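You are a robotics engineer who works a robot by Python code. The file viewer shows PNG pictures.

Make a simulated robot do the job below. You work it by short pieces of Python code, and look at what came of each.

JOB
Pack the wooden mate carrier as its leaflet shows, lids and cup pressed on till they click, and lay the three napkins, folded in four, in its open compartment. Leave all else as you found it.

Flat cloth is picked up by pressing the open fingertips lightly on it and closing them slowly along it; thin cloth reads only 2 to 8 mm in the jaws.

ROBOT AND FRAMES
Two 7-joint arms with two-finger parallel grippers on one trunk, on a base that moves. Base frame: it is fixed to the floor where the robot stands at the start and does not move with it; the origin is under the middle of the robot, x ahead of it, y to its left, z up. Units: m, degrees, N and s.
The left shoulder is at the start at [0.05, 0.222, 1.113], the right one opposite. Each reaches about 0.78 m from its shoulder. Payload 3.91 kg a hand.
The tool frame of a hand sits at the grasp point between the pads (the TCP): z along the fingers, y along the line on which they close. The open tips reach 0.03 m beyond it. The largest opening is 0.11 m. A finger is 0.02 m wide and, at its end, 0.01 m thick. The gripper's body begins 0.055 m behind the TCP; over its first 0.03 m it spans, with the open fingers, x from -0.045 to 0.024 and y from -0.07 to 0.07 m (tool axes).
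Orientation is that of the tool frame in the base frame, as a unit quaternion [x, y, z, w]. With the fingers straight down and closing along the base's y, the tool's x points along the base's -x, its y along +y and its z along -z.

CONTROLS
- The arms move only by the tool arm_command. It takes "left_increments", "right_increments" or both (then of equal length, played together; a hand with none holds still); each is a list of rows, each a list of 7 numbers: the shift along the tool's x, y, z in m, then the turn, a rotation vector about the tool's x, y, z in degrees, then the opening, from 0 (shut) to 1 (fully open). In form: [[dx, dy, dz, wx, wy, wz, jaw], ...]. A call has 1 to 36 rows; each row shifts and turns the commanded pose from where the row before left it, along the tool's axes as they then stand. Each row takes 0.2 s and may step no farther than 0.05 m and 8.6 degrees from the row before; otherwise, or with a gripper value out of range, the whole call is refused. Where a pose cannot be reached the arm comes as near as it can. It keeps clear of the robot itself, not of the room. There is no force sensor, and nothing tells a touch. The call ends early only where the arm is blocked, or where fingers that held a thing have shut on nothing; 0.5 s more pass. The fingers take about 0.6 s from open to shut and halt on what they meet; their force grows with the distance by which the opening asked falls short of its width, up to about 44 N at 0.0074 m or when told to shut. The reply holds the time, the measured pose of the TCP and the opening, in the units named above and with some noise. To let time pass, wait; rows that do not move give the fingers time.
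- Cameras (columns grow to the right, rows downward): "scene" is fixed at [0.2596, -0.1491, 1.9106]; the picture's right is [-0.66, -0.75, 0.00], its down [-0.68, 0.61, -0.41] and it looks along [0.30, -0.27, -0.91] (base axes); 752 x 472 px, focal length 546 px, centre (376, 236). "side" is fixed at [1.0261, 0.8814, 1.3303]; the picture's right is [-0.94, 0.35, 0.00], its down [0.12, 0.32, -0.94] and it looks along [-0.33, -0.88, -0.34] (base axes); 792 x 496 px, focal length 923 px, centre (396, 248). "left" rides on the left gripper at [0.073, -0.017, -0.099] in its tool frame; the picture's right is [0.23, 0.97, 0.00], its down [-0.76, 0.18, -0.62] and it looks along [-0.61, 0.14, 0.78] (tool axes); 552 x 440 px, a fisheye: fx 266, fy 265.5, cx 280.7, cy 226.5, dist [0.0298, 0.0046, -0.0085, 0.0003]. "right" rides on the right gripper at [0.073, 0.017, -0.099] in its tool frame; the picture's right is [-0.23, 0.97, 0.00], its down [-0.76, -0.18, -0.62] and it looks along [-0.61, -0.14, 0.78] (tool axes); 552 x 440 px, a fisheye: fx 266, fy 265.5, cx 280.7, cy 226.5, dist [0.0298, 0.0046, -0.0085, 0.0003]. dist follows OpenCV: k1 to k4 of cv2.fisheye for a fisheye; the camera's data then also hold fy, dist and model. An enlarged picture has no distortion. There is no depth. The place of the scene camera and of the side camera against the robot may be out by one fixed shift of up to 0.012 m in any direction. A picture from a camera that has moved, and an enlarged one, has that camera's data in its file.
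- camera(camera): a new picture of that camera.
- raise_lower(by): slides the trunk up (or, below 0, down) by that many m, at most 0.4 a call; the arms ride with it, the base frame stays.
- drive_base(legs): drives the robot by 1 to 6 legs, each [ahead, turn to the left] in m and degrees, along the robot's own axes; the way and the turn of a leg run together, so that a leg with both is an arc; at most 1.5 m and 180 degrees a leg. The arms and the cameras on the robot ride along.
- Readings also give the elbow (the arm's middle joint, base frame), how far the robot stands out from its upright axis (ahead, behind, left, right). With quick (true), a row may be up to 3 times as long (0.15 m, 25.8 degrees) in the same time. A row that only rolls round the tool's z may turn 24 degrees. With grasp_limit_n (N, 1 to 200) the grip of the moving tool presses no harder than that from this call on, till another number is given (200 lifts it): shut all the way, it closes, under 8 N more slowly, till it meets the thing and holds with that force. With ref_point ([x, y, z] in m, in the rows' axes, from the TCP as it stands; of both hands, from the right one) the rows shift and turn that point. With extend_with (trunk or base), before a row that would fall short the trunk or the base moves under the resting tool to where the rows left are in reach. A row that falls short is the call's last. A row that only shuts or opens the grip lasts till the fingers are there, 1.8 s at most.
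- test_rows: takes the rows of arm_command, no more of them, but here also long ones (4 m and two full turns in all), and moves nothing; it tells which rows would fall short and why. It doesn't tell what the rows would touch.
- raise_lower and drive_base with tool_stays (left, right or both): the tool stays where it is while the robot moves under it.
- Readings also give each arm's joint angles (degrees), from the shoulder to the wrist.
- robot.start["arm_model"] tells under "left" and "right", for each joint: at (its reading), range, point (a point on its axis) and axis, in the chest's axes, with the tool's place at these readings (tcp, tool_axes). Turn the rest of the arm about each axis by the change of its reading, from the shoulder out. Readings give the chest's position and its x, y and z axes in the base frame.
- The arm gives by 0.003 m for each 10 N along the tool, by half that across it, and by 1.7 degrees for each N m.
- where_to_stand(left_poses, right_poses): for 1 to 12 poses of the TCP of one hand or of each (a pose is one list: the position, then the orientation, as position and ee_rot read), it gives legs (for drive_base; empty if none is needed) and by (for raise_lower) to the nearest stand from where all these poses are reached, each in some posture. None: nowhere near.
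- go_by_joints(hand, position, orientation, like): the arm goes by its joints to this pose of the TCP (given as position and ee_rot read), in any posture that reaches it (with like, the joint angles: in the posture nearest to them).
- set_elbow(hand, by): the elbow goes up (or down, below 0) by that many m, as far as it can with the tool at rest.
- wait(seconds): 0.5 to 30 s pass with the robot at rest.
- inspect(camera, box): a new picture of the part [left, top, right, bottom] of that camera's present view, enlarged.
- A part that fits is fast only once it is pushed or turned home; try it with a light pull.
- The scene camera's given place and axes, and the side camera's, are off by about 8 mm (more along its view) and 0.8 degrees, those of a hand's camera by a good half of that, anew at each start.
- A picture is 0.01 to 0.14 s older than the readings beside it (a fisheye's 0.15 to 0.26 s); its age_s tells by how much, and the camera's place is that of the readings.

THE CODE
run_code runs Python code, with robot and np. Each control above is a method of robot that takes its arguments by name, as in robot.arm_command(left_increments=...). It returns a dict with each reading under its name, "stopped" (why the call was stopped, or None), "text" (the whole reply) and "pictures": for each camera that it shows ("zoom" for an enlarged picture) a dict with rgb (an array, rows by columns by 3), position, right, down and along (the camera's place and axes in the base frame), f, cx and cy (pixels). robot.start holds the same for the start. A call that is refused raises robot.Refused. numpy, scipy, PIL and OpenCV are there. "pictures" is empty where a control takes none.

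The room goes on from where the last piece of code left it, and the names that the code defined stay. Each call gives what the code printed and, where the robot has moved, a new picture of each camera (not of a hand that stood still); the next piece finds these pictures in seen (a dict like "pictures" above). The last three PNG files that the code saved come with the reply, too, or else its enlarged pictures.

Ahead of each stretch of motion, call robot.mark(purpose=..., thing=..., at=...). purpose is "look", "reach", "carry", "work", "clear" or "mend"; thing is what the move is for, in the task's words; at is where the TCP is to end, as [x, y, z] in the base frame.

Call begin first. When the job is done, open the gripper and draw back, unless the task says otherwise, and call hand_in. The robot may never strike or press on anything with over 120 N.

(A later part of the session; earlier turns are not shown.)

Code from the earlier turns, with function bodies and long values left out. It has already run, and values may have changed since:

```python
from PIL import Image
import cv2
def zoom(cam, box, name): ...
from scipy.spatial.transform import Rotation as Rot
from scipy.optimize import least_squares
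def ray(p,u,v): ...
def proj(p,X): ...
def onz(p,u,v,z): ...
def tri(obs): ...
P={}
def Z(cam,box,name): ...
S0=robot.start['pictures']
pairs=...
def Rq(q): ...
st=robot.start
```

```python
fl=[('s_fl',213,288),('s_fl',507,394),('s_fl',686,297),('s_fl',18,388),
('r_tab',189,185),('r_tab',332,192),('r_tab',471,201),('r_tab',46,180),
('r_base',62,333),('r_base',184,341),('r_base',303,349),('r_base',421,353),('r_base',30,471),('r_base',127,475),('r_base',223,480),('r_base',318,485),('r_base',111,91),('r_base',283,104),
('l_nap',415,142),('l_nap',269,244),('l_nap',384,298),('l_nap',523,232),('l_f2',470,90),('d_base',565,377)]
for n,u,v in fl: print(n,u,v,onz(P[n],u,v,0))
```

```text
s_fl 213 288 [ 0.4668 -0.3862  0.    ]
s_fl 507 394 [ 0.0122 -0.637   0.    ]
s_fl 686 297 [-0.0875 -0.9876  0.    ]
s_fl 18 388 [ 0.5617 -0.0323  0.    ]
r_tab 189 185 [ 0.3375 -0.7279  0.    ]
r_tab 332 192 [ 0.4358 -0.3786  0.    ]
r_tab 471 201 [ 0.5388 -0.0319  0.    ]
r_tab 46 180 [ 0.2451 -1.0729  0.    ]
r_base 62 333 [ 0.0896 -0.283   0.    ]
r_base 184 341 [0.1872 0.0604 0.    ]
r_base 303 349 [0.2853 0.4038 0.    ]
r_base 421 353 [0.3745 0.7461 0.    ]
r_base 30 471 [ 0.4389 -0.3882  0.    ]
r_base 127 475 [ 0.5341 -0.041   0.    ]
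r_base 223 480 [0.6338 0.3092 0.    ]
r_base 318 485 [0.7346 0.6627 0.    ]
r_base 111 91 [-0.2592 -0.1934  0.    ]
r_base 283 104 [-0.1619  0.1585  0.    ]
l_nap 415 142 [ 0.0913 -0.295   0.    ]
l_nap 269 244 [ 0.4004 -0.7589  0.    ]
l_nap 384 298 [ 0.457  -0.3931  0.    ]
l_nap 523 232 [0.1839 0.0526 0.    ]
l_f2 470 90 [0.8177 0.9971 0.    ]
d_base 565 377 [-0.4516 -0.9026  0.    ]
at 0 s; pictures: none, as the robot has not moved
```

```python
camof={'s':'scene','d':'side','l':'left','r':'right'}
TP={h:(np.array(st[h+'_position']),Rq(st[h+'_ee_rot'])) for h in ('left','right')}
def corr(p,c,Rt=np.eye(3)):
    q=dict(p); dR=Rt@Rot.from_rotvec(c[3:]).as_matrix()@Rt.T
    q['position']=np.array(p['position'])+Rt@c[:3]
    for k in ('right','down','along'): q[k]=dR@np.array(p[k])
    return q
tips=[('r_f1','right',(0.01,-0.055),360,121),('r_f1','right',(-0.01,-0.055),415,220),('r_f2','right',(0.01,0.055),87,141),('r_f2','right',(-0.01,0.055),88,254),
('l_f1','left',(0.01,-0.055),439,134),('l_f1','left',(-0.01,-0.055),441,250),('l_f2','left',(0.01,0.055),156,99),('l_f2','left',(-0.01,0.055),102,197),
('d_L2','left',(-0.01,-0.055),169,245),('d_L2','left',(0.01,-0.055),257,234),('d_L2','left',(-0.01,0.055),475,436),
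('d_R2','right',(-0.01,-0.055),231,360),('d_R2','right',(0.01,-0.055),294,354),('d_R2','right',(-0.01,0.055),429,433),
('s_R','right',(-0.01,0.064),158,394),('s_R','right',(0.01,0.064),206,443)]
feats=dict(pairs); feats.pop('cup_top')
feats.update({
'pFL':[('s_nap',333,118),('d_nap',149,195),('l_nap',262,468)],
'pNL':[('s_nap',427,378),('d_nap',603,191),('l_nap',274,275)],
'pFR':[('s_nap',581,28),('d_nap',170,38)],
'pNR':[('s_nap',694,270),('d_nap',552,35)],
'yFR':[('s_nap',317,126),('d_nap',151,208),('l_nap',277,472)],
'yNR':[('s_nap',399,393),('d_nap',614,205),('l_nap',303,292)],
'yFL':[('s_nap',45,213),('d_nap',100,436),('l_nap',431,531)],
'yNL':[('d_nap',675,454),('l_nap',514,430)],
'rFR':[('s_nap',17,226),('d_nap',95,474)],
'rNR':[('d_nap',682,468),('l_nap',523,436)],
'tabNR':[('s_R',252,236),('r_th',49,92)],
'go_top':[('s_gt',207,293),('r_go',297,340),('d_lids',647,140)],
'ye_top':[('s_comp',172,360),('d_car2',469,150)],
'car_NL':[('s_comp',308,371),('d_car2',579,174)],
'car_NLb':[('s_comp',320,415),('d_car2',584,322)],
})
names=list(feats)
X0=np.array([tri([(P[n],a,b) for n,a,b in feats[k]])[0] for k in names])
g0=np.array([0.45,-0.385,np.radians(-15.3),0.36])
def gridpt(g,i,j):
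    c,s=np.cos(g[2]),np.sin(g[2]); return np.array([g[0]+g[3]*(c*i-s*j),g[1]+g[3]*(s*i+c*j),0])
flo=[]
for n,u,v in fl:
    X=onz(P[n],u,v,0); c,s=np.cos(g0[2]),np.sin(g0[2]); d=X[:2]-g0[:2]
    ij=np.array([c*d[0]+s*d[1],-s*d[0]+c*d[1]])/g0[3]; flo.append((n,u,v,*np.round(ij))); 
level=[['ring_blue','ring_grey','ring_or','hole_th','hole_go'],['car_FR','car_NR','car_NL'],['st_spoon','st_brush','st_bomb','st_c1','st_c2'],['st_c1b','st_c2b','car_NLb','tabNR']]
cams=['scene','side','left','right']
extra=[]
def getc(x,n):
    cam=camof[n[0]]; i=cams.index(cam)
    return corr(P[n],x[6*i:6*i+6],TP[cam][1] if cam in TP else np.eye(3))
def angres(p,u,v,X):
    return (proj(p,X)-[u,v])/p['f']
def res(x,verbose=False):
    C={n:getc(x,n) for n in P if n[0] in camof and n[1]=='_'}
    g=x[24:28]; X=x[28:].reshape(-1,3); r=[]
    for i,c in enumerate(cams):
        r+=list(x[6*i:6*i+3]/(0.008 if i<2 else 0.003))+list(x[6*i+3:6*i+6]/np.radians(0.6 if i<2 else 0.35))
    for n,h,(a,b),u,v in tips:
        Xt=TP[h][0]+TP[h][1]@[a,b,0.03]; d=np.linalg.norm(Xt-C[n]['position'])
        e=angres(C[n],u,v,Xt)*d
        if verbose: print('tip',n,e*1000)
        r+=list(e/(0.0005 if n[0] in 'lr' else 0.0008))
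    for k,Xk in zip(names,X):
        for n,u,v in feats[k]:
            e=angres(C[n],u,v,Xk); d=np.linalg.norm(Xk-C[n]['position'])
            if verbose: print(k,n,(e*d*1000).round(1),end=' | ')
            r+=list(e*d/(0.0005 if n[0] in 'sd' else 0.001))
        if verbose: print(Xk)
    for n,u,v,i,j in flo:
        e=angres(C[n],u,v,gridpt(g,i,j))
        if verbose: print('fl',n,i,j,(e*1000).round(1))
        r+=list(e/(0.001 if n[0] in 'sd' else 0.002))
    for L in level:
        z=np.array([X[names.index(k),2] for k in L]); r+=list((z-z.mean())/0.0005)
    for f in extra: r+=list(f(C))
    return np.array(r)
x0=np.concatenate([np.zeros(24),g0,X0.ravel()])
sol=least_squares(res,x0,loss='soft_l1',f_scale=1.5,x_scale=0.01)
xs=sol.x
print(xs[:24].reshape(4,6)*[1000,1000,1000,57.3,57.3,57.3],xs[24:28]); _=res(xs,True)
```

```text
[[ -4.4776  -1.0444 -21.2748   0.0775   0.4454   0.4019]
 [-12.2397 -11.3506  -7.4339   0.1286  -0.2838  -0.2135]
 [ -2.2342  -0.3737   5.169   -0.481   -0.0187   0.5004]
 [ -0.6966   2.1834  -1.9454  -0.0274  -0.3112  -0.1981]] [ 0.4438 -0.3795 -0.2689  0.3613]
tip r_f1 [-0.0805 -0.3493]
tip r_f1 [0.1288 0.3423]
tip r_f2 [ 0.0785 -0.21  ]
tip r_f2 [-0.0629  0.1203]
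tip l_f1 [ 0.1732 -0.0432]
tip l_f1 [0.3528 0.4863]
tip l_f2 [-0.0287 -0.7316]
tip l_f2 [-0.2918 -0.0386]
tip d_L2 [ 0.1021 -0.1562]
tip d_L2 [ 0.4161 -0.3858]
tip d_L2 [-0.9452 -0.5751]
tip d_R2 [ 0.1017 -0.0142]
tip d_R2 [1.0037 0.2389]
tip d_R2 [-0.3606  0.481 ]
tip s_R [-0.0775 -0.0943]
tip s_R [ 0.0593 -1.2007]
ring_blue s_car [0.1 0.1] | ring_blue d_car [-0.1  0. ] | [ 0.753  -0.7296  0.8034]
ring_grey s_car [0. 0.] | ring_grey d_car [-0. -0.] | [ 0.6831 -0.7048  0.8033]
ring_or s_car [0.  0.1] | ring_or d_car [-0.1 -0. ] | [ 0.6135 -0.6797  0.8033]
hole_th s_car [-0. -0.] | hole_th d_car [ 0. -0.] | [ 0.7092 -0.7747  0.8033]
hole_go s_car [-0.1 -0.2] | hole_go d_car [0.2 0.1] | [ 0.6188 -0.7421  0.8033]
car_FR s_car [-0.1 -0.1] | car_FR d_car [0.1 0. ] | [ 0.7446 -0.8435  0.8199]
car_NR s_car [0.1 0.3] | car_NR d_car [-0.3 -0.2] | [ 0.5481 -0.7726  0.8199]
sugar_top s_car [-0. -0.] | sugar_top d_car [0. 0.] | [ 0.5893 -0.8557  0.84  ]
st_spoon s_ut [0.  0.1] | st_spoon d_ut [-0.1  0. ] | [ 0.4795 -0.8324  0.796 ]
st_brush s_ut [-0. -0.] | st_brush d_ut [ 0.1 -0.1] | [ 0.4337 -0.8181  0.7958]
st_bomb s_ut [-0.  0.] | st_bomb d_ut [-0.  -0.1] | [ 0.3876 -0.804   0.7958]
brush_top s_ut [0. 0.] | brush_top d_ut [-0. -0.] | [ 0.4335 -0.8167  0.9212]
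bomb_top s_ut [0.  0.1] | bomb_top d_ut [-0.1 -0.1] | [ 0.3874 -0.8036  0.9309]
st_c1 s_ut [-0.1 -0.2] | st_c1 d_ut [0.2 0. ] | [ 0.5077 -0.8147  0.7959]
st_c2 s_ut [0.1 0.2] | st_c2 d_ut [-0.2  0.1] | [ 0.3744 -0.7718  0.7961]
st_c1b s_ut [ 0.  -0.1] | st_c1b d_ut [0.  0.1] | [ 0.5076 -0.8156  0.7605]
st_c2b s_ut [-0.  0.] | st_c2b d_ut [-0.  -0.1] | [ 0.3742 -0.7742  0.7604]
pFL s_nap [ 0.4 -0.4] | pFL d_nap [ 0.2 -0.3] | pFL l_nap [4.2 0.2] | [ 0.6846 -0.3378  0.7609]
pNL s_nap [-0.2  0.5] | pNL d_nap [-0.1  0.3] | pNL l_nap [-1.5  0.3] | [ 0.4186 -0.2393  0.7616]
pFR s_nap [-0.1 -0.8] | pFR d_nap [0.7 0.2] | [ 0.5916 -0.6021  0.762 ]
pNR s_nap [0.  0.3] | pNR d_nap [-0.3 -0.1] | [ 0.3254 -0.5035  0.7634]
yFR s_nap [-0.1 -0.1] | yFR d_nap [ 0.  -0.1] | yFR l_nap [ 0.1 -0.5] | [ 0.6888 -0.3193  0.7603]
yNR s_nap [-0.3 -0.4] | yNR d_nap [0.3 0.1] | yNR l_nap [-0.1 -0.5] | [ 0.4254 -0.2108  0.7654]
yFL s_nap [0.1 0.8] | yFL d_nap [-0.2  0.2] | yFL l_nap [-5.9  4.8] | [ 0.7909 -0.0568  0.7653]
yNL d_nap [0. 0.] | yNL l_nap [-0.2  0.1] | [0.5287 0.0521 0.7605]
rFR s_nap [-0.1 -0.3] | rFR d_nap [0.3 0.1] | [ 0.8004 -0.0287  0.7619]
rNR d_nap [-0. -0.] | rNR l_nap [ 0.1 -0.1] | [0.5339 0.068  0.7628]
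tabNR s_R [ 0.1 -0. ] | tabNR r_th [0.2 0. ] | [ 0.2058 -0.7796  0.7605]
go_top s_gt [ 0. -0.] | go_top r_go [-0.2  0.7] | go_top d_lids [0.1 0.1] | [ 0.365  -0.5837  0.8419]
ye_top s_comp [-0.1 -0.4] | ye_top d_car2 [0.4 0.2] | [ 0.7435 -0.3109  0.8594]
car_NL s_comp [0.2 5.9] | car_NL d_car2 [-2.  -0.3] | [ 0.6912 -0.3758  0.82  ]
car_NLb s_comp [0.1 0.3] | car_NLb d_car2 [-0.3 -0.1] | [ 0.6892 -0.3777  0.7605]
fl s_fl 0.0 0.0 [0.6 1.6]
fl s_fl -1.0 -1.0 [-0.4 -0.1]
fl s_fl -1.0 -2.0 [-0.3 -0.4]
fl s_fl 0.0 1.0 [-0.3 -1.2]
fl r_tab -0.0 -1.0 [-2.2  3.4]
fl r_tab -0.0 0.0 [-5.3  2.3]
fl r_tab -0.0 1.0 [-4.9 -4.1]
fl r_tab -0.0 -2.0 [-5.7 -0.7]
fl r_base -1.0 0.0 [-4.6  2. ]
fl r_base -1.0 1.0 [ 0.1 -0.4]
fl r_base -1.0 2.0 [ 5.2 -3.5]
fl r_base -1.0 3.0 [4.2 7. ]
fl r_base -0.0 -0.0 [ 4.  -3.1]
fl r_base -0.0 1.0 [ 3.6 -1.5]
fl r_base -0.0 2.0 [ 0.6 -3.6]
fl r_base -0.0 3.0 [-5.  -6.1]
fl r_base -2.0 -0.0 [7.8 0.4]
fl r_base -2.0 1.0 [-0.9  4. ]
fl l_nap -1.0 -0.0 [-2.6  4.3]
fl l_nap 0.0 -1.0 [ -1.3 -89.4]
fl l_nap 0.0 -0.0 [  2.8 -17.6]
fl l_nap -1.0 1.0 [1.3 7.8]
fl l_f2 -0.0 4.0 [ 7.4 -0.8]
fl d_base -2.0 -2.0 [-0.4 -0.8]
at 0 s; pictures: none, as the robot has not moved
```

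```python
CAL={c:xs[6*i:6*i+6].copy() for i,c in enumerate(cams)}
def cal(p,cam,Rt=None):
    return corr(p,CAL[cam],np.eye(3) if Rt is None else Rt)
def CP(n):
    cam=camof[n[0]]; return cal(P[n],cam,TP[cam][1] if cam in TP else None)
F=dict(zip(names,xs[28:].reshape(-1,3)))
ZT=0.7603
sc=cal(S0['scene'],'scene')
for nm,(n,u,v) in {'frontR':('s_gt',648,325),'front2':('s_gt',300,469),'front3':('s_nap',750,276),'front4':('s_nap',250,470),'front5':('s_red',750,325),'left1':('s_red',33,0),'left2':('s_red',92,470)}.items():
    print(nm,onz(CP(n),u,v,ZT))
print('backR',onz(sc,483,74,ZT),'backL',onz(sc,3,230,ZT))
TH=np.radians(-19.5)
eU=np.array([np.cos(TH),np.sin(TH),0]); eW=np.array([-np.sin(TH),np.cos(TH),0]); eZ=np.array([0,0,1.])
def uw(X): X=np.asarray(X); return np.array([X[...,0]*eU[0]+X[...,1]*eU[1],X[...,0]*eW[0]+X[...,1]*eW[1],X[...,2]]).T
def B(u,w,z): return u*eU+w*eW+z*eZ
def ortho(p,u0,u1,w0,w1,z,s,grid=0.05,name=None):
    us=np.arange(u1,u0,-s); ws=np.arange(w1,w0,-s)
    U,W=np.meshgrid(us,ws,indexing='ij')
    X=U[...,None]*eU+W[...,None]*eW+z*eZ
    px=proj(p,X.reshape(-1,3)).reshape(*U.shape,2).astype(np.float32)
    im=cv2.remap(p['rgb'],px[...,0]-0.5*0,px[...,1]-0.5*0,cv2.INTER_CUBIC)
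    raw=im.copy()
    if grid:
        for u in np.arange(np.ceil(u0/grid)*grid,u1,grid):
            r=int(round((u1-u)/s)); ov=im.copy(); cv2.line(ov,(0,r),(im.shape[1],r),(0,255,255),1); im=cv2.addWeighted(ov,0.35,im,0.65,0); cv2.putText(im,'%.2f'%u,(2,r-2),0,0.35,(255,255,0),1)
        for w in np.arange(np.ceil(w0/grid)*grid,w1,grid):
            c=int(round((w1-w)/s)); ov=im.copy(); cv2.line(ov,(c,0),(c,im.shape[0]),(0,255,255),1); im=cv2.addWeighted(ov,0.35,im,0.65,0); cv2.putText(im,'%.2f'%w,(c+1,10),0,0.35,(255,255,0),1)
    if name: Image.fromarray(im).save(name)
    return raw
ortho(sc,0.2,1.2,-0.95,0.65,ZT,0.0014,0.1,'o.png')
for k in F: print(k,uw(F[k]))
```

```text
frontR [ 0.2071 -0.7809  0.7603]
front2 [ 0.2754 -0.5838  0.7603]
front3 [ 0.2855 -0.5417  0.7603]
front4 [ 0.4627 -0.064   0.7603]
front5 [ 0.4451 -0.0949  0.7603]
left1 [1.0428 0.1965 0.7603]
left2 [0.6813 0.3288 0.7603]
backR [ 0.7859 -0.9902  0.7603] backL [1.1889 0.1479 0.7603]
ring_blue [ 0.9533 -0.4364  0.8034]
ring_grey [ 0.8792 -0.4363  0.8033]
ring_or [ 0.8052 -0.4359  0.8033]
hole_th [ 0.9271 -0.4935  0.8033]
hole_go [ 0.8311 -0.4929  0.8033]
car_FR [ 0.9834 -0.5466  0.8199]
car_NR [ 0.7746 -0.5453  0.8199]
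sugar_top [ 0.8412 -0.6099  0.84  ]
st_spoon [ 0.7299 -0.6246  0.796 ]
st_brush [ 0.6819 -0.6264  0.7958]
st_bomb [ 0.6337 -0.6285  0.7958]
brush_top [ 0.6813 -0.6251  0.9212]
bomb_top [ 0.6334 -0.6282  0.9309]
st_c1 [ 0.7506 -0.5985  0.7959]
st_c2 [ 0.6106 -0.6025  0.7961]
st_c1b [ 0.7508 -0.5993  0.7605]
st_c2b [ 0.6111 -0.6049  0.7604]
pFL [ 0.7581 -0.0899  0.7609]
pNL [ 0.4744 -0.0858  0.7616]
pFR [ 0.7587 -0.37    0.762 ]
pNR [ 0.4748 -0.366   0.7634]
yFR [ 0.7559 -0.0711  0.7603]
yNR [ 0.4714 -0.0567  0.7654]
yFL [0.7645 0.2104 0.7653]
yNL [0.481  0.2256 0.7605]
rFR [0.7641 0.2401 0.7619]
rNR [0.4806 0.2423 0.7628]
tabNR [ 0.4542 -0.6662  0.7605]
go_top [ 0.539  -0.4284  0.8419]
ye_top [ 0.8046 -0.0449  0.8594]
car_NL [ 0.777  -0.1235  0.82  ]
car_NLb [ 0.7757 -0.1259  0.7605]
at 0 s; pictures: o.png
```

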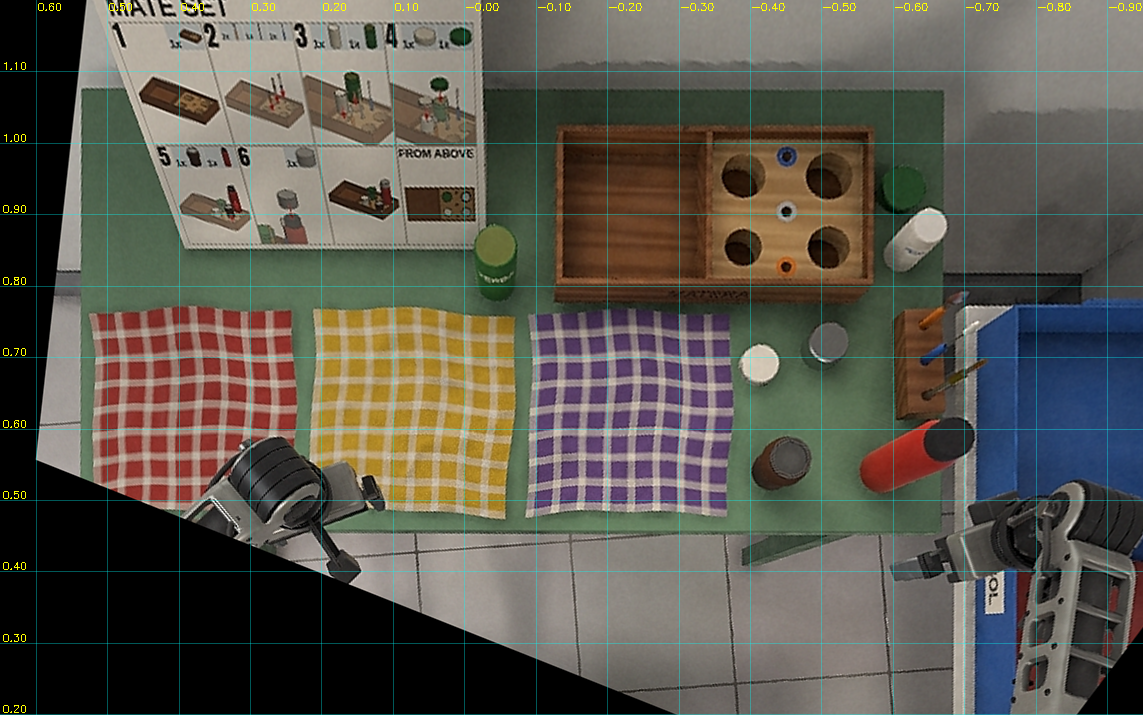

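```python
from scipy.ndimage import map_coordinates, gaussian_filter
def circ(c,r,n=72,a0=0,a1=360):
    a=np.radians(np.linspace(a0,a1,n)); return np.array(c)+r*(np.cos(a)[:,None]*eU+np.sin(a)[:,None]*eW)
def overlay(p,circles,name,lines=(),pts=(),scale=1.5,crop=None):
    im=cv2.resize(p['rgb'],None,fx=scale,fy=scale,interpolation=cv2.INTER_CUBIC)
    im=(255*(im/255.)**0.75).astype(np.uint8)
    tr=lambda px:((px+0.5)*scale-0.5)
    for c,r in circles:
        for q in tr(proj(p,circ(B(*c),r,48))): 
            if np.all(np.abs(q)<5000): cv2.circle(im,(int(round(q[0])),int(round(q[1]))),1,(0,255,255),-1)
    for a,b in lines:
        q=tr(proj(p,np.linspace(B(*a),B(*b),20))); cv2.polylines(im,[q.round().astype(np.int32)],False,(255,0,255),1)
    for a in pts:
        q=tr(proj(p,B(*a))); cv2.drawMarker(im,(int(round(q[0])),int(round(q[1]))),(255,0,255),cv2.MARKER_CROSS,10,1)
    Image.fromarray(im).save(name)
def fitcirc(ps,c,r,fixz=True,win=5,it=3,fixr=False,arcs=None):
    c=np.array(c,float)
    for k in range(it):
        obs=[]
        for ip,p in enumerate(ps):
            img=gaussian_filter(p['rgb'].astype(float),(1,1,0))
            a0,a1=(0,357) if arcs is None else arcs[ip]
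            X=circ(B(*c),r,120,a0,a1); px=proj(p,X); X2=circ(B(*c),r,120,a0+0.1,a1+0.1); t=proj(p,X2)-px; t/=np.linalg.norm(t,axis=1)[:,None]; n=np.stack([t[:,1],-t[:,0]],1)
            s=np.arange(-win,win+.01,0.25)
            for a,q,nn in zip(np.radians(np.linspace(a0,a1,120)),px,n):
                pts=q+s[:,None]*nn
                if pts.min()<1 or pts[:,0].max()>img.shape[1]-2 or pts[:,1].max()>img.shape[0]-2: continue
                v=np.stack([map_coordinates(img[...,ch],[pts[:,1],pts[:,0]],order=1) for ch in range(3)],1)
                g=np.linalg.norm(v[4:]-v[:-4],axis=1); j=g.argmax()
                if g[j]>3: obs.append((ip,a,pts[j+2],nn))
        def f(x):
            cc=B(x[0],x[1],c[2] if fixz else x[2]); rr=r if fixr else x[3]; o=[]
            for ip,p in enumerate(ps):
                ob=[q for q in obs if q[0]==ip]
                a=np.array([q[1] for q in ob]); X=cc+rr*(np.cos(a)[:,None]*eU+np.sin(a)[:,None]*eW)
                o.append(((proj(p,X)-np.array([q[2] for q in ob]))*np.array([q[3] for q in ob])).sum(1))
            return np.concatenate(o)
        s_=least_squares(f,[*c,r],loss='cauchy',f_scale=0.7,x_scale=0.001)
        c=np.array([s_.x[0],s_.x[1],c[2] if fixz else s_.x[2]]); r=r if fixr else s_.x[3]; win=max(3,win*0.7)
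    return c,r,float(np.median(np.abs(s_.fun)))
ZB=0.8033
H={}
for k,(u,v,r) in {'th':(423,144.5,0.03),'go':(496.5,284,0.027),'ye':(231,209,0.028),'su':(300,352,0.024),'br':(309.5,139,0.007),'bo':(364,245.5,0.007),'sp':(420,356.5,0.007)}.items():
    c=uw(onz(CP('s_car'),u,v,ZB)); H[k]=fitcirc([CP('s_car')],c,r,win=6 if r>0.01 else 3); print(k,H[k])
for k,(u,v,r) in {'sp':(269,198.5,0.007),'br':(323,283.5,.007),'bo':(379,370.5,.007)}.items():
    print(k,uw(onz(CP('s_ut'),u,v,0.796)))
overlay(CP('s_car'),[(c,r) for c,r,e in H.values()],'o1.png')
Z('scene',[545,205,615,285],'s_th'); Z('scene',[430,185,520,255],'s_lids')
```

```text
th (array([ 0.9275, -0.4933,  0.8033]), np.float64(0.031496631097150396), 0.24798788585497872)
go (array([ 0.8312, -0.4928,  0.8033]), np.float64(0.028521724642716288), 0.23622574908850497)
ye (array([ 0.9278, -0.3782,  0.8033]), np.float64(0.02953665311675294), 0.24089569974042527)
su (array([ 0.8316, -0.3777,  0.8033]), np.float64(0.02504253590846196), 0.24150518332768434)
br (array([ 0.9538, -0.4366,  0.8033]), np.float64(0.007222654595416), 0.24809604418551004)
bo (array([ 0.8796, -0.436 ,  0.8033]), np.float64(0.007265052158314172), 0.24553469335281825)
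sp (array([ 0.8054, -0.4356,  0.8033]), np.float64(0.0071611956660711665), 0.2385702779627376)
sp [ 0.73   -0.6245  0.796 ]
br [ 0.6818 -0.6263  0.796 ]
bo [ 0.6337 -0.6284  0.796 ]
at 0 s; pictures: o1.png, s_th.png, s_lids.png
```

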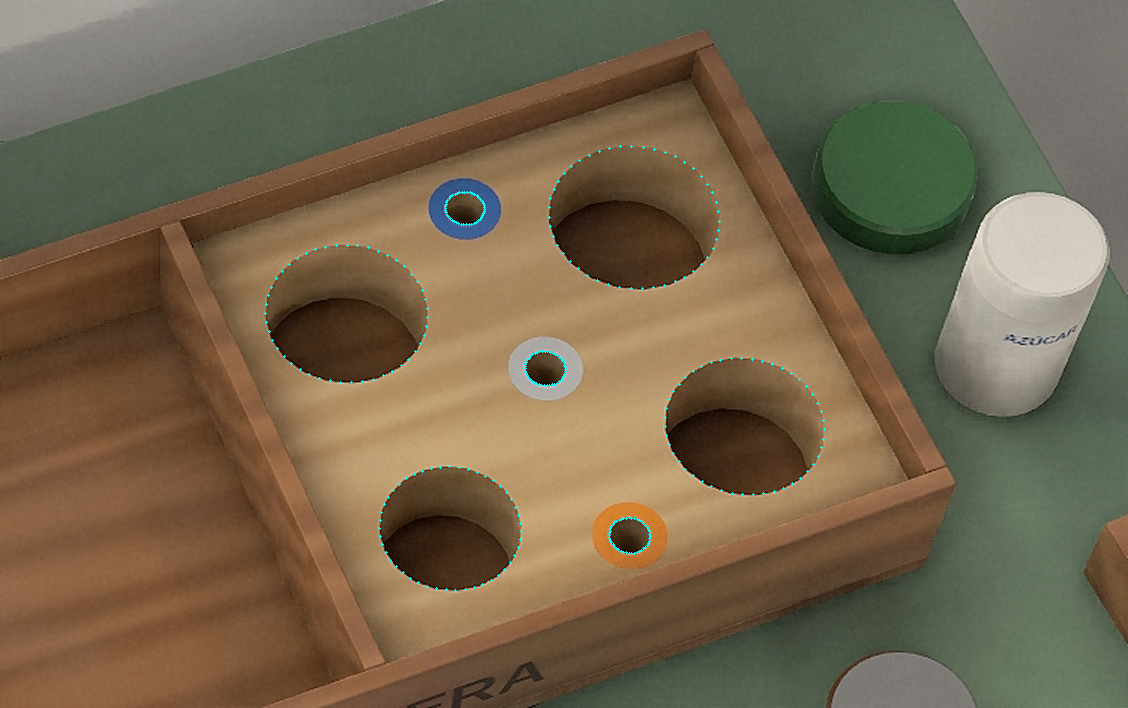

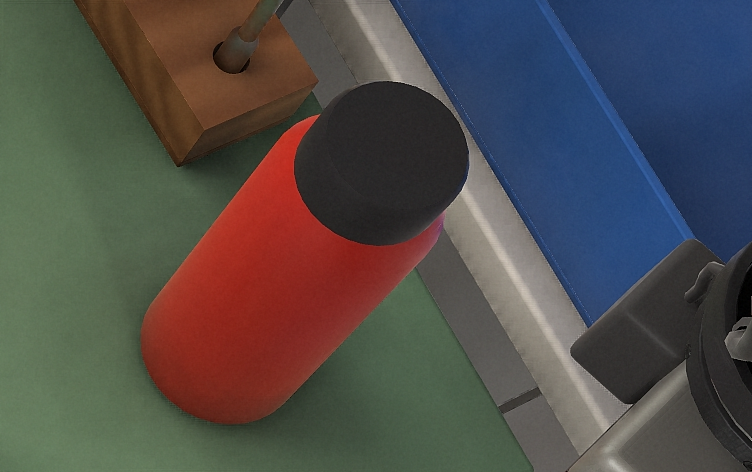

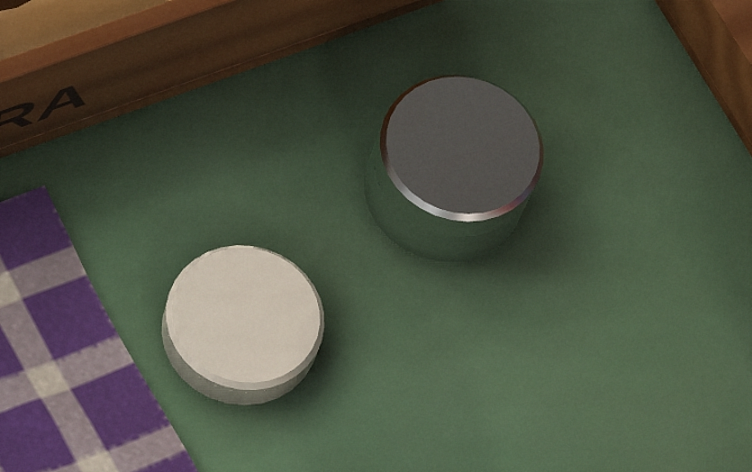

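```python
def T2(*obs): 
    X,r=tri([(CP(n),a,b) for n,a,b in obs]); return uw(X),np.round(r,4)
O={}
ini={'cup':([('s_lids',463,146),('d_lids',156,217)],0.0245),
'wlid':([('s_lids',243,314),('d_lids',219,347)],0.0235),
'go':([('s_gt',207,293),('d_lids',647,140)],0.023),
'su':([('s_car',697,163),('d_car',540,60)],0.019),
'ye':([('s_comp',172,360),('d_car2',469,150)],0.024),
'th':([('s_th',402,141),('d_ut',678,43)],0.021)}
for k,(ob,r) in ini.items():
    c,e=T2(*ob); O[k]=fitcirc([CP(ob[0][0]),CP(ob[1][0])],c,r,fixz=False,win=3); print(k,c,e,O[k])
def sidew(n,ul,ur,v,c):
    p=CP(n); o,d1=ray(p,ul,v); o,d2=ray(p,ur,v); C=B(*c)
    out=[]
    for d in (d1,d2):
        nn=np.array([-d[1],d[0],0]); nn/=np.linalg.norm(nn); out.append(float((C-o)@nn))
    t=((C-o)[:2]@d1[:2])/(d1[:2]@d1[:2]); z=o[2]+t*d1[2]
    return dict(dia=round(abs(out[0]-out[1]),4),off=round((out[0]+out[1])/2,4),z=round(z,4))
print('cup',sidew('d_lids',80,233,228,O['cup'][0]),sidew('d_lids',81,233,306,O['cup'][0]))
print('wlid',sidew('d_lids',141,296,356,O['wlid'][0]),sidew('d_lids',142,297,390,O['wlid'][0]))
print('go',[sidew('d_lids',a,b,v,O['go'][0]) for a,b,v in ((568,726,144),(554,738,188),(554,739,222),(566,722,262),(565,721,355))])
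print('su',[sidew('d_car',a,b,v,O['su'][0]) for a,b,v in ((483,597,66),(486,600,145))])
print('ye',[sidew('d_car2',a,b,v,O['ye'][0]) for a,b,v in ((385,553,160),(401,561,420))])
print('th',[sidew('d_ut',a,b,v,O['th'][0]) for a,b,v in ((621,736,52),(620,735,104),(607,747,135),(604,742,370),(603,740,465))])
print('spoon',[sidew('d_ut',a,b,v,uw(F['st_spoon'])) for a,b,v in ((226,251,362),(224,249,268),(229,243,255),(232,241,235),(229,241,153))])
print('brush',[sidew('d_ut',a,b,v,uw(F['st_brush'])) for a,b,v in ((333,358,362),(333,358,265),(339,352,251),(334,354,120))])
print('bomb',[sidew('d_ut',a,b,v,uw(F['st_bomb'])) for a,b,v in ((441,467,360),(441,467,332),(446,462,300),(440,467,223),(440,467,167),(446,462,130),(444,463,105))])
# green lid
for zz in (0.776,0.778,0.78): print(fitcirc([CP('s_car')],uw(onz(CP('s_car'),599,110,zz)),0.028,win=4))
print(fitcirc([CP('s_car')],uw(onz(CP('s_car'),594,124,ZT+0.001)),0.03,win=4,arcs=[(100,230)]))
overlay(CP('s_car'),[((0.9155,-0.6015,0.777),0.029),((0.9155,-0.6015,ZT),0.03),((*O['su'][0][:2],ZT),0.0225),((*O['su'][0][:2],O['su'][0][2]),O['su'][1])]+[((*H[k][0][:2],0.768),H[k][1]) for k in ('th','go','ye','su')],'o1.png')
```

```text
cup [ 0.7081 -0.4977  0.7938] [0.0002 0.0002] (array([ 0.7083, -0.4977,  0.7942]), np.float64(0.025480049652042182), 0.24854815850531548)
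wlid [ 0.6855 -0.4092  0.7756] [0.0001 0.0001] (array([ 0.6859, -0.41  ,  0.7752]), np.float64(0.024903693160679963), 0.45605771034056286)
go [ 0.5391 -0.4283  0.8419] [0.0001 0.0001] (array([ 0.539 , -0.4288,  0.842 ]), np.float64(0.02403670717783571), 0.7858369626360078)
su [ 0.8412 -0.6099  0.84  ] [0. 0.] (array([ 0.8413, -0.6102,  0.8405]), np.float64(0.02143912957409285), 0.4919527574005155)
ye [ 0.8047 -0.0448  0.8594] [0.0004 0.0004] (array([ 0.8052, -0.0445,  0.8604]), np.float64(0.025188780366571028), 0.469727028508914)
th [ 0.5389 -0.584   0.9496] [0.0001 0.0001] (array([ 0.5384, -0.5816,  0.9501]), np.float64(0.022525097500070285), 0.35472347777913793)
cup {'dia': 0.0545, 'off': 0.0002, 'z': np.float64(0.7904)} {'dia': 0.0544, 'off': -0.0001, 'z': np.float64(0.7611)}
wlid {'dia': 0.0528, 'off': 0.0004, 'z': np.float64(0.7725)} {'dia': 0.0529, 'off': 0.0005, 'z': np.float64(0.7602)}
go [{'dia': 0.0536, 'off': -0.0001, 'z': np.float64(0.8401)}, {'dia': 0.0627, 'off': -0.0002, 'z': np.float64(0.8244)}, {'dia': 0.0632, 'off': 0.0002, 'z': np.float64(0.8123)}, {'dia': 0.0534, 'off': -0.0004, 'z': np.float64(0.7979)}, {'dia': 0.0538, 'off': -0.0002, 'z': np.float64(0.764)}]
su [{'dia': 0.0474, 'off': -0.0, 'z': np.float64(0.8382)}, {'dia': 0.0477, 'off': -0.0002, 'z': np.float64(0.8039)}]
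ye [{'dia': 0.0562, 'off': 0.0001, 'z': np.float64(0.8579)}, {'dia': 0.0549, 'off': -0.0001, 'z': np.float64(0.7617)}]
th [{'dia': 0.0487, 'off': -0.0005, 'z': np.float64(0.9462)}, {'dia': 0.0489, 'off': -0.0006, 'z': np.float64(0.9237)}, {'dia': 0.0597, 'off': -0.0006, 'z': np.float64(0.9102)}, {'dia': 0.06, 'off': -0.0008, 'z': np.float64(0.8057)}, {'dia': 0.0601, 'off': -0.0008, 'z': np.float64(0.7622)}]
spoon [{'dia': 0.0111, 'off': 0.0001, 'z': np.float64(0.7987)}, {'dia': 0.011, 'off': 0.0001, 'z': np.float64(0.8419)}, {'dia': 0.0062, 'off': 0.0, 'z': np.float64(0.8477)}, {'dia': 0.004, 'off': 0.0004, 'z': np.float64(0.8568)}, {'dia': 0.0052, 'off': 0.0005, 'z': np.float64(0.8937)}]
brush [{'dia': 0.0111, 'off': -0.0003, 'z': np.float64(0.7976)}, {'dia': 0.0111, 'off': 0.0002, 'z': np.float64(0.8423)}, {'dia': 0.0057, 'off': 0.0003, 'z': np.float64(0.8486)}, {'dia': 0.0087, 'off': 0.0003, 'z': np.float64(0.9076)}]
bomb [{'dia': 0.0116, 'off': -0.0001, 'z': np.float64(0.7975)}, {'dia': 0.0116, 'off': -0.0, 'z': np.float64(0.8105)}, {'dia': 0.0071, 'off': 0.0, 'z': np.float64(0.8252)}, {'dia': 0.0119, 'off': -0.0001, 'z': np.float64(0.8604)}, {'dia': 0.0119, 'off': 0.0, 'z': np.float64(0.8857)}, {'dia': 0.007, 'off': 0.0003, 'z': np.float64(0.9023)}, {'dia': 0.0083, 'off': 0.0001, 'z': np.float64(0.9134)}]
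(array([ 0.9285, -0.6081,  0.776 ]), np.float64(0.029023125869816552), 0.2663185623120682)
(array([ 0.9273, -0.6071,  0.778 ]), np.float64(0.028971178660297518), 0.2643939867831938)
(array([ 0.9262, -0.6062,  0.78  ]), np.float64(0.028917081961069197), 0.2581333623790215)
(array([ 0.9277, -0.6079,  0.7613]), np.float64(0.030478123806588236), 0.25030948819557586)
at 0 s; pictures: o1.png
```

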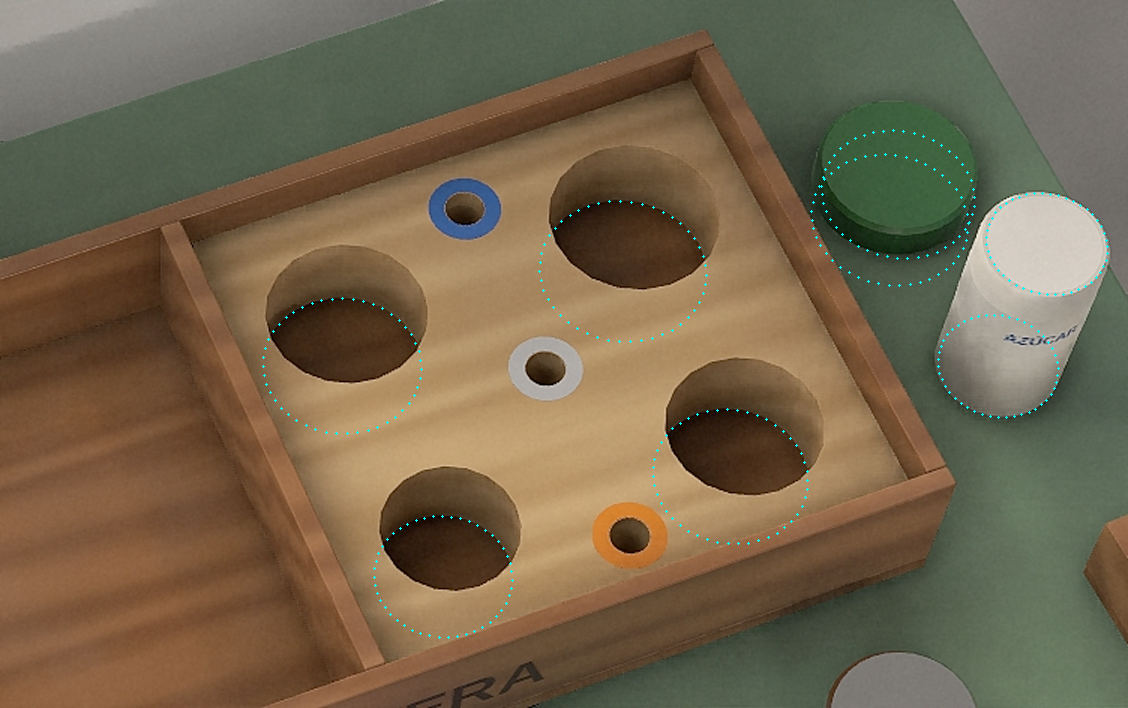

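```python
print('foot R',uw(onz(CP('s_fl'),440,234,0)),uw(onz(CP('r_tab'),166,143,0)))
print('foot L',uw(onz(CP('r_base'),210,485,0)))
def ony(p,u,v,y):
    o,d=ray(p,u,v); return o+d*(y-o[1])/d[1]
for yy in (-0.10,-0.14,-0.18):
    print(yy,[ony(CP('d_base'),u,v,yy).round(3) for u,v in ((512,490),(580,428),(643,325),(712,195),(790,60))], ony(CP('r_base'),215,320,yy), ony(CP('r_base'),115,237,yy-0.1))
print('knee',tri([(CP('r_base'),200,357),(CP('l_nap'),425,120)]))
print('bin',T2(('s_ut',481,66),('d_ut',268,18)),T2(('s_ut',353,115),('d_ut',174,360)))
AM=robot.start['arm_model']
def fk(h,q,full=False):
    m=AM[h]; R=np.eye(3); t=np.zeros(3); pts=[]
    for i in range(7):
        a=np.array(m['axis'][i]); a=a/np.linalg.norm(a); p=np.array(m['point'][i])
        pts.append(R@p+t)
        Ri=Rot.from_rotvec(a*np.radians(q[i]-m['at'][i])).as_matrix()
        t=R@(p-Ri@p)+t; R=R@Ri
    P_=R@np.array(m['tcp'])+t; Rt=R@np.array(m['tool_axes']).T
    return (P_,Rt,np.array(pts)) if full else (P_,Rt)
for h in ('left','right'):
    for e in (2,10,20,30,45):
        q=list(AM[h]['at']); q[3]=e; p,R,pts=fk(h,q,True); print(h,e,np.linalg.norm(pts[5]-pts[1]).round(4),end='; ')
def RD(yaw=0,tilt=0,roll=0):
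    # yaw in the table frame; tilt>0: fingers point forward (away from the hand's camera side)
    R0=np.diag([-1.,1,-1])
    return Rot.from_euler('z',np.degrees(TH)+yaw,degrees=True).as_matrix()@Rot.from_euler('y',-tilt,degrees=True).as_matrix()@Rot.from_euler('x',roll,degrees=True).as_matrix()@R0
def pose7(c,R): return [*map(float,B(*c)),*map(float,Rot.from_matrix(R).as_quat())]
rp=[pose7((0.954,-0.437,0.93),RD(0)),pose7((0.928,-0.608,0.795),RD(0)),pose7((0.9275,-0.493,1.03),RD(0)),pose7((0.539,-0.43,0.84),RD(0)),pose7((0.805,-0.045,0.87),RD(0))]
print(robot.where_to_stand(right_poses=rp)['text'])
print(robot.where_to_stand(right_poses=rp[:4])['text'])
Z('right',[420,0,552,80],'r_hip'); Z('left',[130,0,420,110],'l_hip'); Z('side',[640,0,792,300],'d_hip')
```

```text
foot R [ 0.4872 -0.6136  0.    ] [ 0.4826 -0.6304  0.    ]
foot L [0.5189 0.4776 0.    ]
-0.1 [array([ 0.243, -0.1  ,  0.501]), array([ 0.187, -0.1  ,  0.542]), array([ 0.141, -0.1  ,  0.62 ]), array([ 0.093, -0.1  ,  0.718]), array([ 0.039, -0.1  ,  0.817])] [ 0.1504 -0.1     0.3466] [-0.037  -0.2     0.1023]
-0.14 [array([ 0.211, -0.14 ,  0.467]), array([ 0.153, -0.14 ,  0.51 ]), array([ 0.105, -0.14 ,  0.591]), array([ 0.055, -0.14 ,  0.693]), array([-0.001, -0.14 ,  0.796])] [ 0.1481 -0.14    0.4051] [-0.0225 -0.24    0.1971]
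-0.18 [array([ 0.179, -0.18 ,  0.433]), array([ 0.119, -0.18 ,  0.477]), array([ 0.069, -0.18 ,  0.562]), array([ 0.017, -0.18 ,  0.668]), array([-0.041, -0.18 ,  0.775])] [ 0.1457 -0.18    0.4636] [-0.0079 -0.28    0.2919]
knee (array([ 0.1919, -0.1654,  0.4302]), [0.0024817707131970113, 0.00248177071319701])
bin (array([ 0.7058, -0.6631,  0.9409]), array([0.0101, 0.0101])) (array([ 0.762 , -0.6916,  0.7801]), array([0., 0.]))
left 2 0.5862; left 10 0.5868; left 20 0.5836; left 30 0.576; left 45 0.5563; right 2 0.5863; right 10 0.587; right 20 0.5838; right 30 0.5761; right 45 0.5564; legs: None
by: None
legs: None
by: None
at 0 s; pictures: scene, side, r_hip.png, l_hip.png, d_hip.png
```

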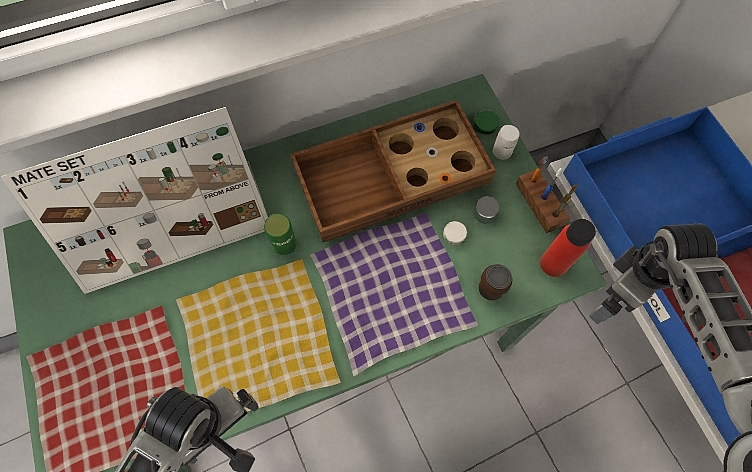

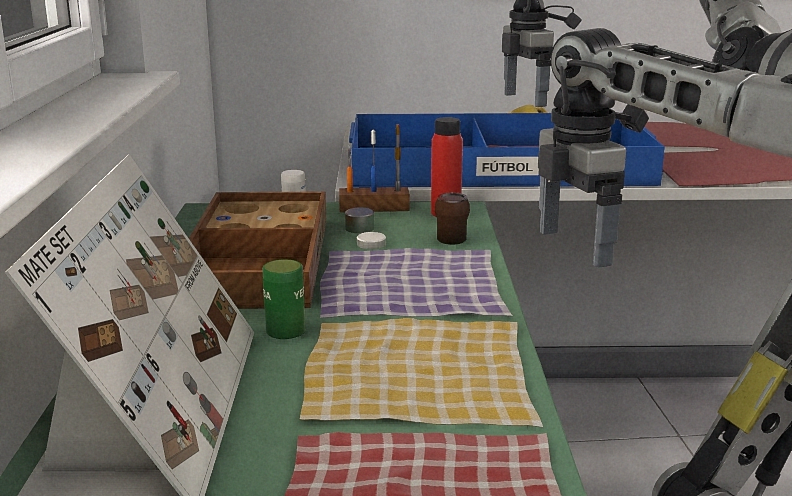

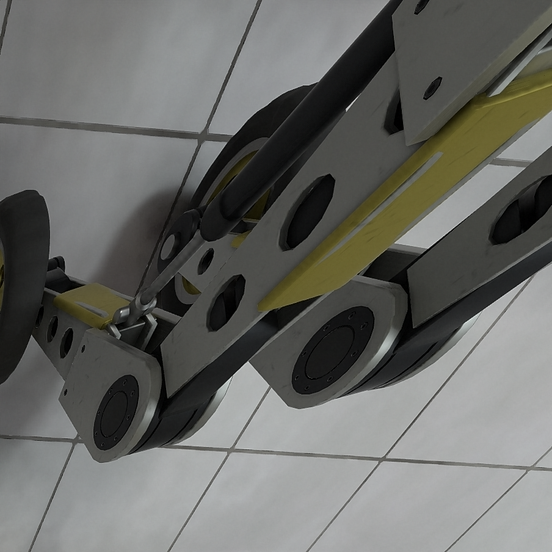

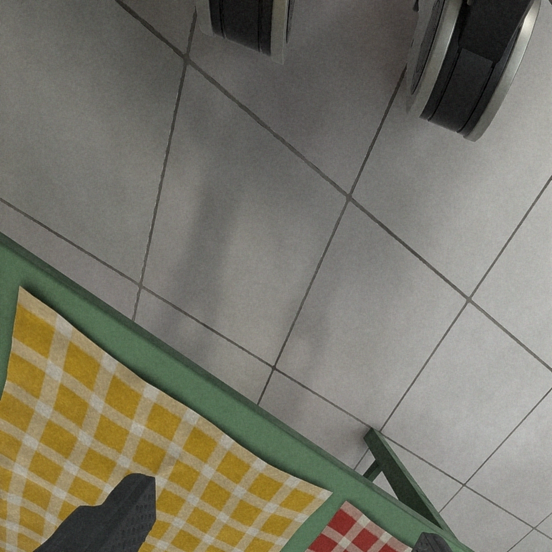

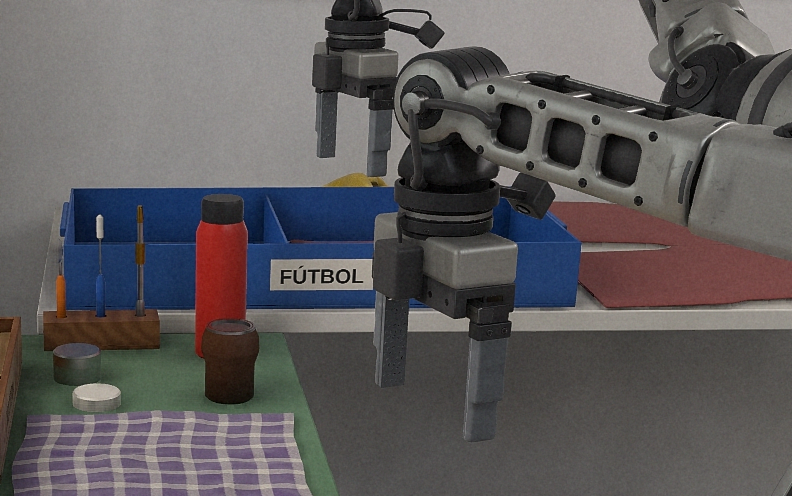

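```python
def simlegs(legs,s=(0,0,0)):
    x,y,th=s; th=np.radians(th); tr=[(x,y,np.degrees(th))]
    for d,a in legs:
        a=np.radians(a); n=20
        for i in range(n):
            x+=d/n*np.cos(th+a/n/2); y+=d/n*np.sin(th+a/n/2); th+=a/n; tr.append((x,y,np.degrees(th)))
    return np.array(tr)
def ask(rp=None,lp=None):
    kw={}
    if rp: kw['right_poses']=rp
    if lp: kw['left_poses']=lp
    r=robot.where_to_stand(**kw)
    if r['legs'] is None: return None
    e=simlegs(r['legs'])[-1]
    return r['legs'],r['by'],uw([e[0],e[1],0])[:2].round(3),round(e[2]+19.5,1)
for i,p in enumerate(rp): print(i,ask([p]))
for t in (10,20,30,40):
    q=[pose7((0.954,-0.437,0.93),RD(0,t)),pose7((0.928,-0.608,0.795),RD(0,t)),pose7((0.9275,-0.493,1.03),RD(0,t)),pose7((0.539,-0.43,0.84),RD(0))]
    print(t,ask(q),ask(q+[pose7((0.805,-0.045,0.87),RD(45,t))]))
for u in (0.8,0.85,0.9,0.95,1.0): print(u,ask([pose7((u,-0.2,0.9),RD(0))]),ask([pose7((u,-0.2,0.9),RD(0))],[pose7((u,0.2,0.9),RD(0))]))
```

```text
0 ([[0.0, -68.2], [0.4039, 0.0], [0.0, 128.2]], 0.0, array([ 0.267, -0.303]), np.float64(79.5))
1 ([[0.0, -68.2], [0.4039, 0.0], [0.0, 83.2]], -0.1, array([ 0.267, -0.303]), np.float64(34.5))
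2 ([[0.0, -68.2], [0.4039, 0.0], [0.0, 83.2]], 0.0, array([ 0.267, -0.303]), np.float64(34.5))
3 ([[0.075, 0.0]], 0.0, array([0.071, 0.025]), np.float64(19.5))
4 ([[0.0, -18.4], [0.2372, 0.0], [0.0, 18.4]], 0.0, array([0.237, 0.005]), np.float64(19.5))
10 ([[0.0, -90.0], [0.525, 0.0], [0.0, 150.0]], 0.1, array([ 0.175, -0.495]), np.float64(79.5)) None
20 ([[0.0, -90.0], [0.525, 0.0], [0.0, 150.0]], 0.1, array([ 0.175, -0.495]), np.float64(79.5)) ([[0.0, -63.4], [0.3354, 0.0], [0.0, 123.4]], -0.1, array([ 0.242, -0.233]), np.float64(79.5))
30 ([[0.0, -78.7], [0.3824, 0.0], [0.0, 93.7]], 0.1, array([ 0.196, -0.328]), np.float64(34.5)) ([[0.0, -63.4], [0.3354, 0.0], [0.0, 123.4]], 0.0, array([ 0.242, -0.233]), np.float64(79.5))
40 ([[0.0, -56.3], [0.2704, 0.0], [0.0, 86.3]], 0.0, array([ 0.217, -0.162]), np.float64(49.5)) ([[0.0, -56.3], [0.2704, 0.0], [0.0, 86.3]], 0.0, array([ 0.217, -0.162]), np.float64(49.5))
0.8 ([[0.0, -18.4], [0.2372, 0.0], [0.0, 18.4]], 0.0, array([0.237, 0.005]), np.float64(19.5)) ([[0.0, -14.0], [0.3092, 0.0], [0.0, -1.0]], 0.0, array([0.308, 0.03 ]), np.float64(4.5))
0.85 ([[0.0, -33.7], [0.2704, 0.0], [0.0, 33.7]], 0.0, array([ 0.262, -0.066]), np.float64(19.5)) ([[0.0, -14.0], [0.3092, 0.0], [0.0, -1.0]], 0.0, array([0.308, 0.03 ]), np.float64(4.5))
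0.9 ([[0.0, -33.7], [0.2704, 0.0], [0.0, 48.7]], 0.0, array([ 0.262, -0.066]), np.float64(34.5)) None
0.95 ([[0.0, -33.7], [0.2704, 0.0], [0.0, 93.7]], 0.0, array([ 0.262, -0.066]), np.float64(79.5)) None
1.0 ([[0.0, -68.2], [0.4039, 0.0], [0.0, 128.2]], 0.0, array([ 0.267, -0.303]), np.float64(79.5)) None
at 0 s; pictures: scene, side
```

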